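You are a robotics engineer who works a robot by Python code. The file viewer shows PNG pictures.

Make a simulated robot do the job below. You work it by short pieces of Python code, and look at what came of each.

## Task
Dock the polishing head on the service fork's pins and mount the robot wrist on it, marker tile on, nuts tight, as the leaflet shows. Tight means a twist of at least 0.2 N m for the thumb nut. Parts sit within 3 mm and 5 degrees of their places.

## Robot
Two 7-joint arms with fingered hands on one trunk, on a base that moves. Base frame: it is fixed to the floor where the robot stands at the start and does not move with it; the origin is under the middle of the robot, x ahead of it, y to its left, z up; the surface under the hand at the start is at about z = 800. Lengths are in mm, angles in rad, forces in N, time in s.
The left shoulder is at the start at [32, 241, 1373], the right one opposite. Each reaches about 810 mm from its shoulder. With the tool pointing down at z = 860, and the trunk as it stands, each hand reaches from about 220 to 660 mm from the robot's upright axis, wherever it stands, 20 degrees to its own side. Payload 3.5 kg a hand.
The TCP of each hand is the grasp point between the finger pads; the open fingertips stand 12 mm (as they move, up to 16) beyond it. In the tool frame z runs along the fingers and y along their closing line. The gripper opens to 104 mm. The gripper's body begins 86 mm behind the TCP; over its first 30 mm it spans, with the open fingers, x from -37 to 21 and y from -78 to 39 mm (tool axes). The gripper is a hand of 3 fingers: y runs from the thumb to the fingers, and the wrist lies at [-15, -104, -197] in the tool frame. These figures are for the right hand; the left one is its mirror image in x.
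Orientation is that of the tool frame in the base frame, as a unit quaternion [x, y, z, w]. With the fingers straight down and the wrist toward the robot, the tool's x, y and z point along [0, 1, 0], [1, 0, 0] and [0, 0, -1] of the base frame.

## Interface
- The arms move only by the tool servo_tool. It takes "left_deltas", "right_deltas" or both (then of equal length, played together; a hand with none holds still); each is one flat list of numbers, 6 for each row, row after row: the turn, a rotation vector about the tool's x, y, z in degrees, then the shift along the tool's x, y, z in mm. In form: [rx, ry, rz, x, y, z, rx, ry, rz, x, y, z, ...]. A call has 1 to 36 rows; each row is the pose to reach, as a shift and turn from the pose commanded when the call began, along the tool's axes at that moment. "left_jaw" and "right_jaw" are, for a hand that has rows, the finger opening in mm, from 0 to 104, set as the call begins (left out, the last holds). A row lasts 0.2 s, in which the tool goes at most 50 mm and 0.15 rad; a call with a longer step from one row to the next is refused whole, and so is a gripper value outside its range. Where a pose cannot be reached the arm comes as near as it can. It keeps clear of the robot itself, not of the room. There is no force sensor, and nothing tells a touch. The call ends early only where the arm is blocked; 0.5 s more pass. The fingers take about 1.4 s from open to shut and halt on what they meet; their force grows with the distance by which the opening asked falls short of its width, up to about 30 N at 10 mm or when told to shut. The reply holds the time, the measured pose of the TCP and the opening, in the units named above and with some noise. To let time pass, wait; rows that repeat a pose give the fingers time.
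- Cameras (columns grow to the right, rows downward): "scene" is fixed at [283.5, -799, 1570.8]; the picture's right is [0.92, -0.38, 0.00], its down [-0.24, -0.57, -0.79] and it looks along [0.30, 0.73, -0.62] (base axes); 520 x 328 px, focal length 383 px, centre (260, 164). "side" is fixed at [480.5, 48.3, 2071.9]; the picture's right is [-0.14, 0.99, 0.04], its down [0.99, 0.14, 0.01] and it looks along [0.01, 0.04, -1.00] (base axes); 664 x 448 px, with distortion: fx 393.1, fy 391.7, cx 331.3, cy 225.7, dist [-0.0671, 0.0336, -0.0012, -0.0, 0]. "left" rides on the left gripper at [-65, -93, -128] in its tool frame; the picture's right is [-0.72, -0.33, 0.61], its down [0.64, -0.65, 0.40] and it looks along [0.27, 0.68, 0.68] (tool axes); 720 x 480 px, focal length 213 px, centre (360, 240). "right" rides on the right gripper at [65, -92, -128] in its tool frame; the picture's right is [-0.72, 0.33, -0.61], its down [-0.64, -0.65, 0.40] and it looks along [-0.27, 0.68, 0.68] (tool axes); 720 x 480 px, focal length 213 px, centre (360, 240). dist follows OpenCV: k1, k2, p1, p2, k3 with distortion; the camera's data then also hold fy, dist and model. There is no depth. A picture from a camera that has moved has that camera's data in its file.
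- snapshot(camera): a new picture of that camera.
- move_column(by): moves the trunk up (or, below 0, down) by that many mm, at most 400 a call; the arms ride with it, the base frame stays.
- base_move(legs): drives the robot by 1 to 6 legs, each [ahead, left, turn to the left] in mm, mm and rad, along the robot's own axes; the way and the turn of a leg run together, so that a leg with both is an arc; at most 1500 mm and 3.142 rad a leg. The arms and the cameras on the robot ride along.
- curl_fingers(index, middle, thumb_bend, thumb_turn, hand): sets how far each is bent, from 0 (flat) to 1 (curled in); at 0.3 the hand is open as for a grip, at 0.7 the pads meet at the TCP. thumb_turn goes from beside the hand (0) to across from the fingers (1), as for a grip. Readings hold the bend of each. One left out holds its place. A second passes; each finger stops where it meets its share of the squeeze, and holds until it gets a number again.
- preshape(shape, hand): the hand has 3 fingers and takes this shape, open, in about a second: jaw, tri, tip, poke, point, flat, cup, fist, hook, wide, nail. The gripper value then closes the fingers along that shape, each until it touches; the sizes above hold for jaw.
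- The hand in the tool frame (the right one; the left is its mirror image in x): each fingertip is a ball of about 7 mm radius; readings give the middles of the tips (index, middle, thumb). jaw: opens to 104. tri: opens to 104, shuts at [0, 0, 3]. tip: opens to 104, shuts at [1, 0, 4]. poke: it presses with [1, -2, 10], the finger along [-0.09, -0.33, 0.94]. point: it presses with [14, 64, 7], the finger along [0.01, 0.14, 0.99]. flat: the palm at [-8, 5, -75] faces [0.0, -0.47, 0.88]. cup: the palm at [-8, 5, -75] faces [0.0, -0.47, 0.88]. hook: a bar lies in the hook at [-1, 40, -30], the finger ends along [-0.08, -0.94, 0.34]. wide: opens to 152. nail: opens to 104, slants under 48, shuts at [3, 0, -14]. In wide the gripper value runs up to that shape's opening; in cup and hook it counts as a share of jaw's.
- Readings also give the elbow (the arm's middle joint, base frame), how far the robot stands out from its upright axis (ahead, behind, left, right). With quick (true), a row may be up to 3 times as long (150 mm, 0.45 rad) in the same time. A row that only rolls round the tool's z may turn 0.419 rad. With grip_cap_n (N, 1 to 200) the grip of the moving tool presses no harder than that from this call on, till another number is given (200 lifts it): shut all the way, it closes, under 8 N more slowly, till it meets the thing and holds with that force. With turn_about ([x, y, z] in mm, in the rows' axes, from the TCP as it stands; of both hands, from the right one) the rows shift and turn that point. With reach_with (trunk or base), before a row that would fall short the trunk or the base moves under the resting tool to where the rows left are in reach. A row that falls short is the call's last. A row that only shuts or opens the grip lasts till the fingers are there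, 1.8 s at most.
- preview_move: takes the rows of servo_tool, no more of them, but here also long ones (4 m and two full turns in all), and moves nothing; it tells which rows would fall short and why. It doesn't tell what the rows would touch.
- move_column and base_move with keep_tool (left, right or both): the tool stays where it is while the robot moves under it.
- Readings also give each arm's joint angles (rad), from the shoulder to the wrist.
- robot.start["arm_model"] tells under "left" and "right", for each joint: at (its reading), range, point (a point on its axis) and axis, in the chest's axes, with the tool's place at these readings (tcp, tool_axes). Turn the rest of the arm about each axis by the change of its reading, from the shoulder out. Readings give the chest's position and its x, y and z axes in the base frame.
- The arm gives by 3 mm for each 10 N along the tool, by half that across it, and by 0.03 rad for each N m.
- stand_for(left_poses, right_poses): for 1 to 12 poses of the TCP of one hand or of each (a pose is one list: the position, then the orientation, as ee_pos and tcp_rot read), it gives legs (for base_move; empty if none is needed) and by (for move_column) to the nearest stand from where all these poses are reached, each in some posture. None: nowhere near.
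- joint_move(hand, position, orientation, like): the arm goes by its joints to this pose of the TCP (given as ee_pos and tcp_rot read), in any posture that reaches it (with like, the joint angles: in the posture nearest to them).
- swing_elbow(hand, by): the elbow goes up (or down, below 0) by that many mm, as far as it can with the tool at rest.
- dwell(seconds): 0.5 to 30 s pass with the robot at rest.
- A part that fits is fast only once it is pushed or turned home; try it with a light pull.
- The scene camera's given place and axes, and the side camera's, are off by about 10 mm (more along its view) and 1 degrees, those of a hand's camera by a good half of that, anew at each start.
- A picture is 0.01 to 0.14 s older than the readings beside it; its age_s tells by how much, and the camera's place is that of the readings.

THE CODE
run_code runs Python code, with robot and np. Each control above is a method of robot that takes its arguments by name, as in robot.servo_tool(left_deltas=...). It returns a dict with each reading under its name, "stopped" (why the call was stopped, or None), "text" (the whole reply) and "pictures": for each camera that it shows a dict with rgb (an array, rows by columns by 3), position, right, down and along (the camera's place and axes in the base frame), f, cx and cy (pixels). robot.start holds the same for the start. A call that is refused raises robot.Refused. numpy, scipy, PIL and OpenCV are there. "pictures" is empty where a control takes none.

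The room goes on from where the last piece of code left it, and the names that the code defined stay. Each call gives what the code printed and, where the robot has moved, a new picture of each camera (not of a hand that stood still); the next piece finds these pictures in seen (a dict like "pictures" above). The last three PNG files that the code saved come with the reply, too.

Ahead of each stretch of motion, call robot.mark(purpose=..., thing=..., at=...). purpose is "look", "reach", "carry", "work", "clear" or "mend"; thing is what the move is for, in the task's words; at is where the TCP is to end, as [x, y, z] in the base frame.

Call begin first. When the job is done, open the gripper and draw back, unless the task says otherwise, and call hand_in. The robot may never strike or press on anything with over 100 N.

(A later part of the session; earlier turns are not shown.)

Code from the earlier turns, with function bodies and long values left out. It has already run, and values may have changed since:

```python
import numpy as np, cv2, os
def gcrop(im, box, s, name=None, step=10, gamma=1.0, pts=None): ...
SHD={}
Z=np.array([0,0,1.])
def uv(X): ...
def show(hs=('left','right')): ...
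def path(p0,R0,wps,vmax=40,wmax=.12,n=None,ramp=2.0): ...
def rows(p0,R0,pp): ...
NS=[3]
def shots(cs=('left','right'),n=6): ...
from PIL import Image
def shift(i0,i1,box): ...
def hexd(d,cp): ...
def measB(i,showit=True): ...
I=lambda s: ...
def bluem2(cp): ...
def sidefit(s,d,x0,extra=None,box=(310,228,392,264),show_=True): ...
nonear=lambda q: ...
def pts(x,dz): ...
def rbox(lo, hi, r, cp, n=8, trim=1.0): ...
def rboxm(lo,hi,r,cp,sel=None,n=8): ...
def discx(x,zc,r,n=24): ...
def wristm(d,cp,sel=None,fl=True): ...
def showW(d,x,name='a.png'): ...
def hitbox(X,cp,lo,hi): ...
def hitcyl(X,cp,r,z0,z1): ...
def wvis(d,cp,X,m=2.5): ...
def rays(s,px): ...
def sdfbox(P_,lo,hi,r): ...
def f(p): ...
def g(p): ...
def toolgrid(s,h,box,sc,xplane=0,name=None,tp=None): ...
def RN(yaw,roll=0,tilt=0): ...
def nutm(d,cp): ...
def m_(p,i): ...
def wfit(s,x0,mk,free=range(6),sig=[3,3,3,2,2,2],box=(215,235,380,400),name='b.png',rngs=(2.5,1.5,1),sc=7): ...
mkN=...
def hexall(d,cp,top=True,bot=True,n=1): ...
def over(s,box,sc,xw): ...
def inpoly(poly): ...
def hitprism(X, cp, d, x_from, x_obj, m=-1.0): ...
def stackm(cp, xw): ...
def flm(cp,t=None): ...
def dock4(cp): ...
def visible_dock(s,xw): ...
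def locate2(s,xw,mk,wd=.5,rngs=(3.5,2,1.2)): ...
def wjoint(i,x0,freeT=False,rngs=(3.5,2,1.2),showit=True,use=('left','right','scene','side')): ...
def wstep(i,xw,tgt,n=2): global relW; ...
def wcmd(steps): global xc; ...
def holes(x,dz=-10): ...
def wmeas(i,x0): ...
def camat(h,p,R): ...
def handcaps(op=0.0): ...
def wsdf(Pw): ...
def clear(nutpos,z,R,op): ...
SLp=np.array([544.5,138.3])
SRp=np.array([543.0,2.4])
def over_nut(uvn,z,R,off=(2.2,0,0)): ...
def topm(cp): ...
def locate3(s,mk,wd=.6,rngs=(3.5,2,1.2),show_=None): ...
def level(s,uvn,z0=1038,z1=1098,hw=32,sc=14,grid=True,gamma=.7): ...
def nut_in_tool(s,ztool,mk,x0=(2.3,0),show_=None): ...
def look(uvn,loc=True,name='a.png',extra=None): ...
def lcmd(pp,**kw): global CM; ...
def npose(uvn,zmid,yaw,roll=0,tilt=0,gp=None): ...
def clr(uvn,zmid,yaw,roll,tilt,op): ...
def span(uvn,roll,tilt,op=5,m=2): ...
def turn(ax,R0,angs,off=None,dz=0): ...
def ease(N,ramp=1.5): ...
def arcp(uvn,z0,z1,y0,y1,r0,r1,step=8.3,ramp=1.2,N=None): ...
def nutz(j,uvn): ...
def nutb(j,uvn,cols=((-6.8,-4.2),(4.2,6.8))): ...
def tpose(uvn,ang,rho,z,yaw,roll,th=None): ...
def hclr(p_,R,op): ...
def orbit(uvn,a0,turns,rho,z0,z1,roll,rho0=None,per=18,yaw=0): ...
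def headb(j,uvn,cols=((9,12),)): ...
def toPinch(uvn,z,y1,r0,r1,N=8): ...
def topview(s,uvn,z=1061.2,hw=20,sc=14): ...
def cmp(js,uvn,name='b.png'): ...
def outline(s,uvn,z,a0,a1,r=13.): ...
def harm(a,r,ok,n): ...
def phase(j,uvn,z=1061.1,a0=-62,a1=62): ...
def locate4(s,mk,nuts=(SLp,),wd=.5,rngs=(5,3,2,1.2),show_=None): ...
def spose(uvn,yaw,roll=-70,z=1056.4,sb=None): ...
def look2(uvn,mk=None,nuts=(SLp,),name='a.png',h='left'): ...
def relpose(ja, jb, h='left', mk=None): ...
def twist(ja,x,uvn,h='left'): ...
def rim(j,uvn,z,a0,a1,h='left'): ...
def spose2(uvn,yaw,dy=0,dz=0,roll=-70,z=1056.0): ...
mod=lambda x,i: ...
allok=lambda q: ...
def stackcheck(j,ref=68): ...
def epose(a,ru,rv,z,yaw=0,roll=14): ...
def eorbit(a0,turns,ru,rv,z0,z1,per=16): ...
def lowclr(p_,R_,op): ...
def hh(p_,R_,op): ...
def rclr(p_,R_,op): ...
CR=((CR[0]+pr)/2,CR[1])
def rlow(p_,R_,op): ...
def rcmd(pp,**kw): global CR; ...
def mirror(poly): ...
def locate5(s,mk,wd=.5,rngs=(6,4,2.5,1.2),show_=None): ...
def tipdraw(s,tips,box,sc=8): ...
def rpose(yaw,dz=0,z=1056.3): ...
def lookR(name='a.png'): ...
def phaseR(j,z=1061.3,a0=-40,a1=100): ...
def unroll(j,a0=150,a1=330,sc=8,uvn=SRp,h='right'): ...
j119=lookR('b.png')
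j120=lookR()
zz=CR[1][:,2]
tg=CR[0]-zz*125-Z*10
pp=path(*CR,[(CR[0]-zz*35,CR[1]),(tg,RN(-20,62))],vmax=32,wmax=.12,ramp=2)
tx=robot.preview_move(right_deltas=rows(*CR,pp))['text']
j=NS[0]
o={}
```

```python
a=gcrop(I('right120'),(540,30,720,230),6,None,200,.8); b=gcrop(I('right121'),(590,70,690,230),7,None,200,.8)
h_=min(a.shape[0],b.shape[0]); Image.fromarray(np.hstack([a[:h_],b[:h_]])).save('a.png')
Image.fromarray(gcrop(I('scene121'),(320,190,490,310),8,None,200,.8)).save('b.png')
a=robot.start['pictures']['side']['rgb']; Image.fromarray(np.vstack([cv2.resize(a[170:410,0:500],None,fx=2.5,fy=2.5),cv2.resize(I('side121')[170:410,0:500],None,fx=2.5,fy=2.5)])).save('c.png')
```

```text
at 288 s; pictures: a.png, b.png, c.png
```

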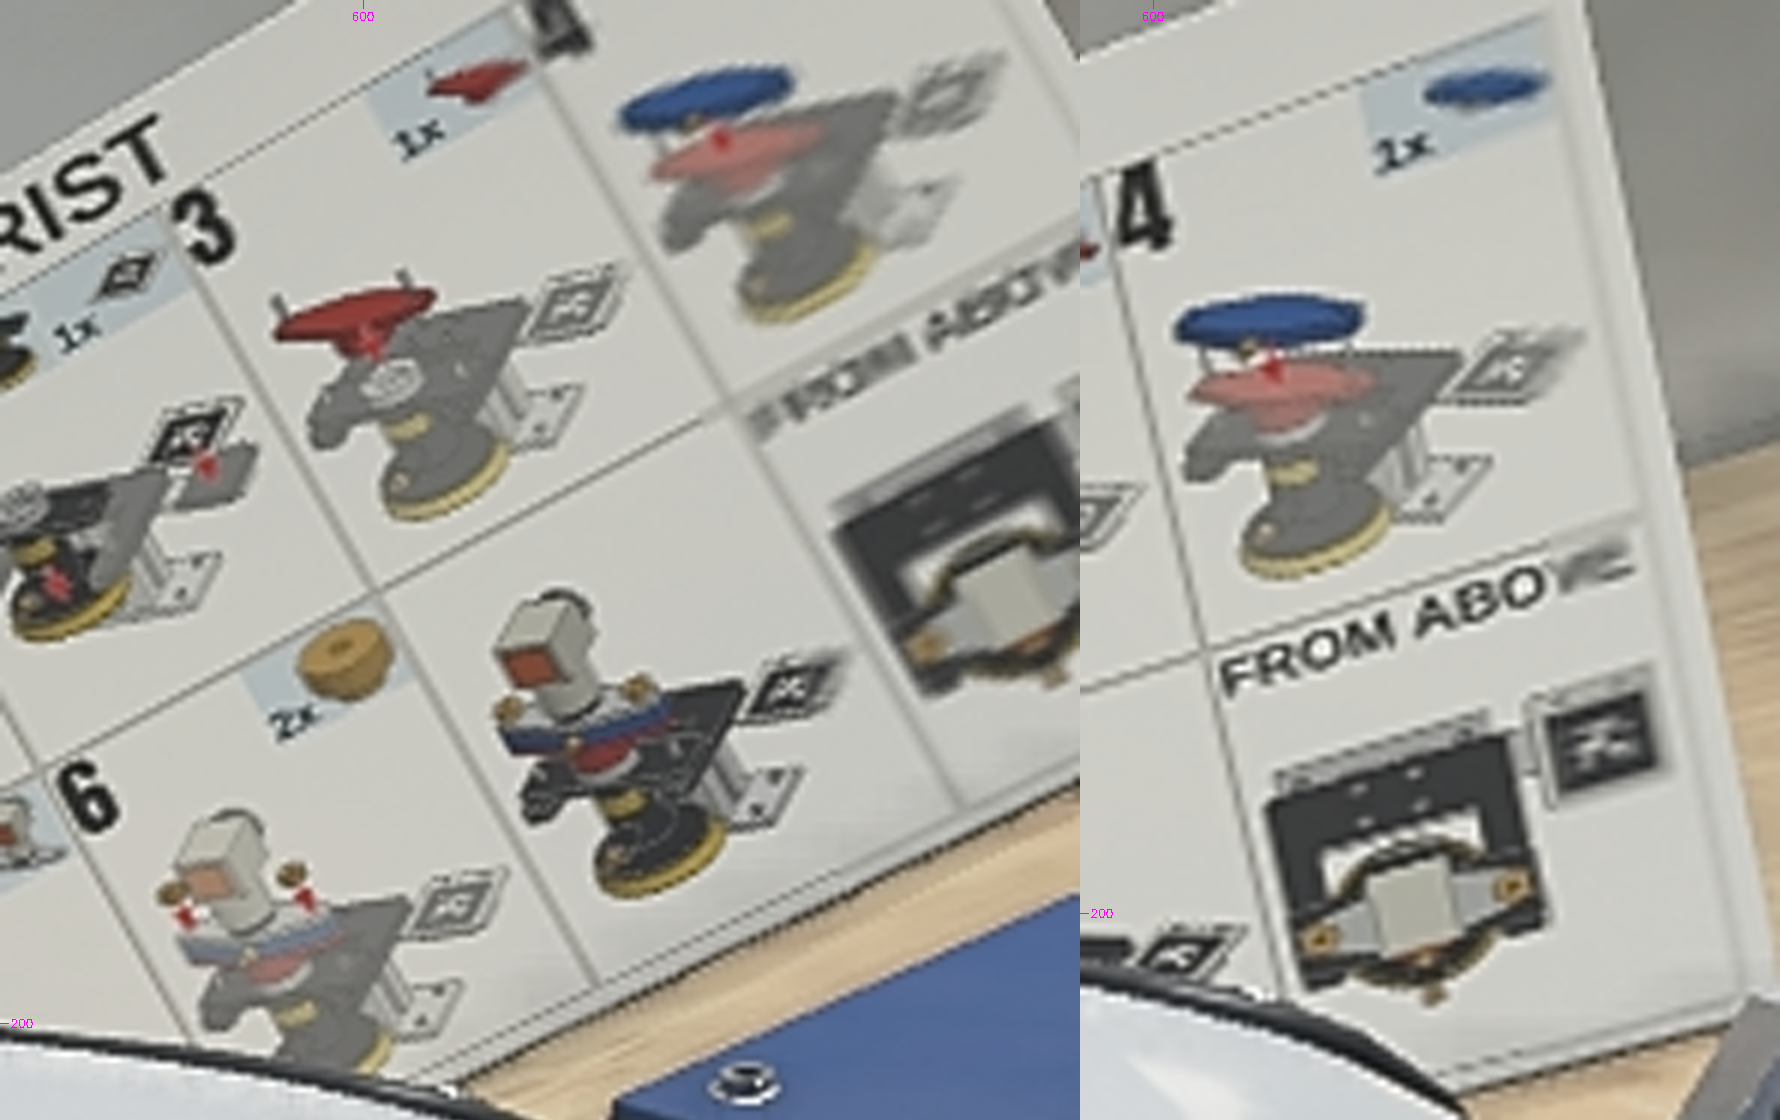

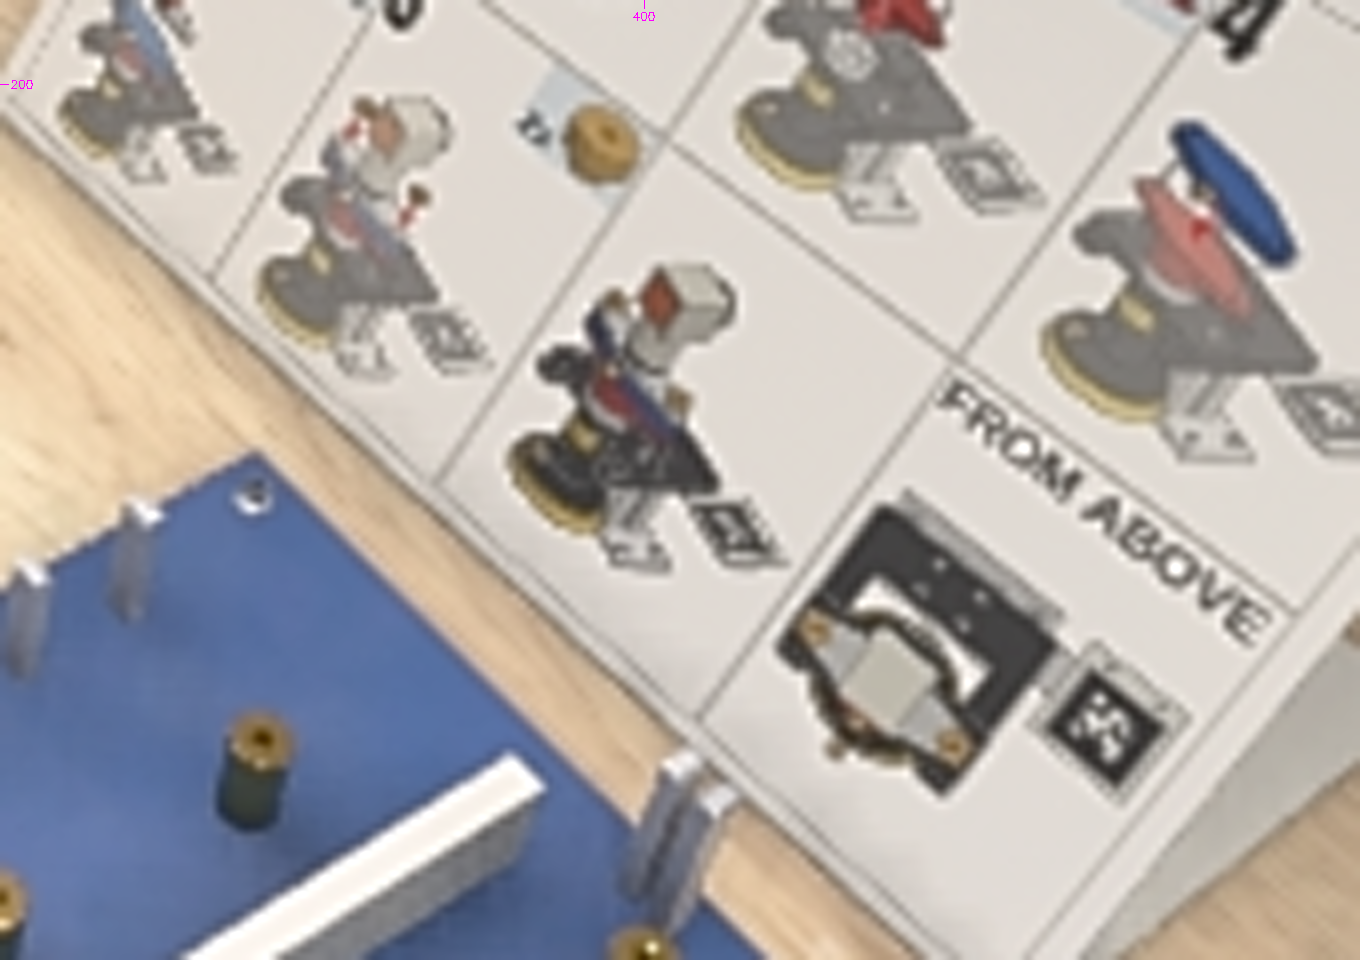

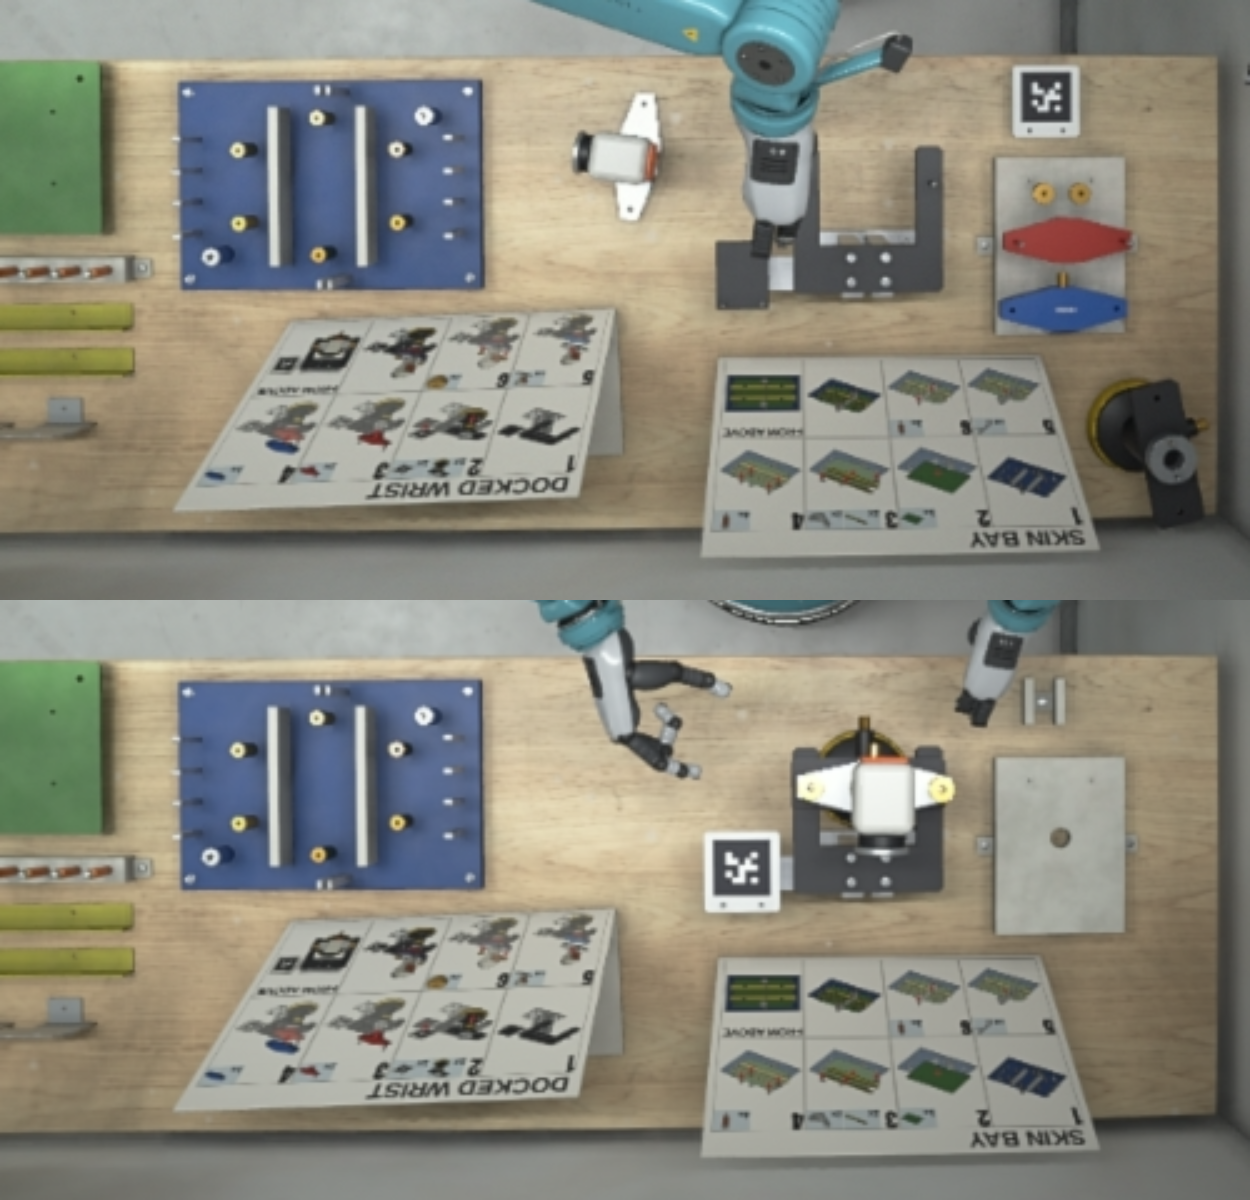

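Request:
hand_in()

```text
Handed in.
```

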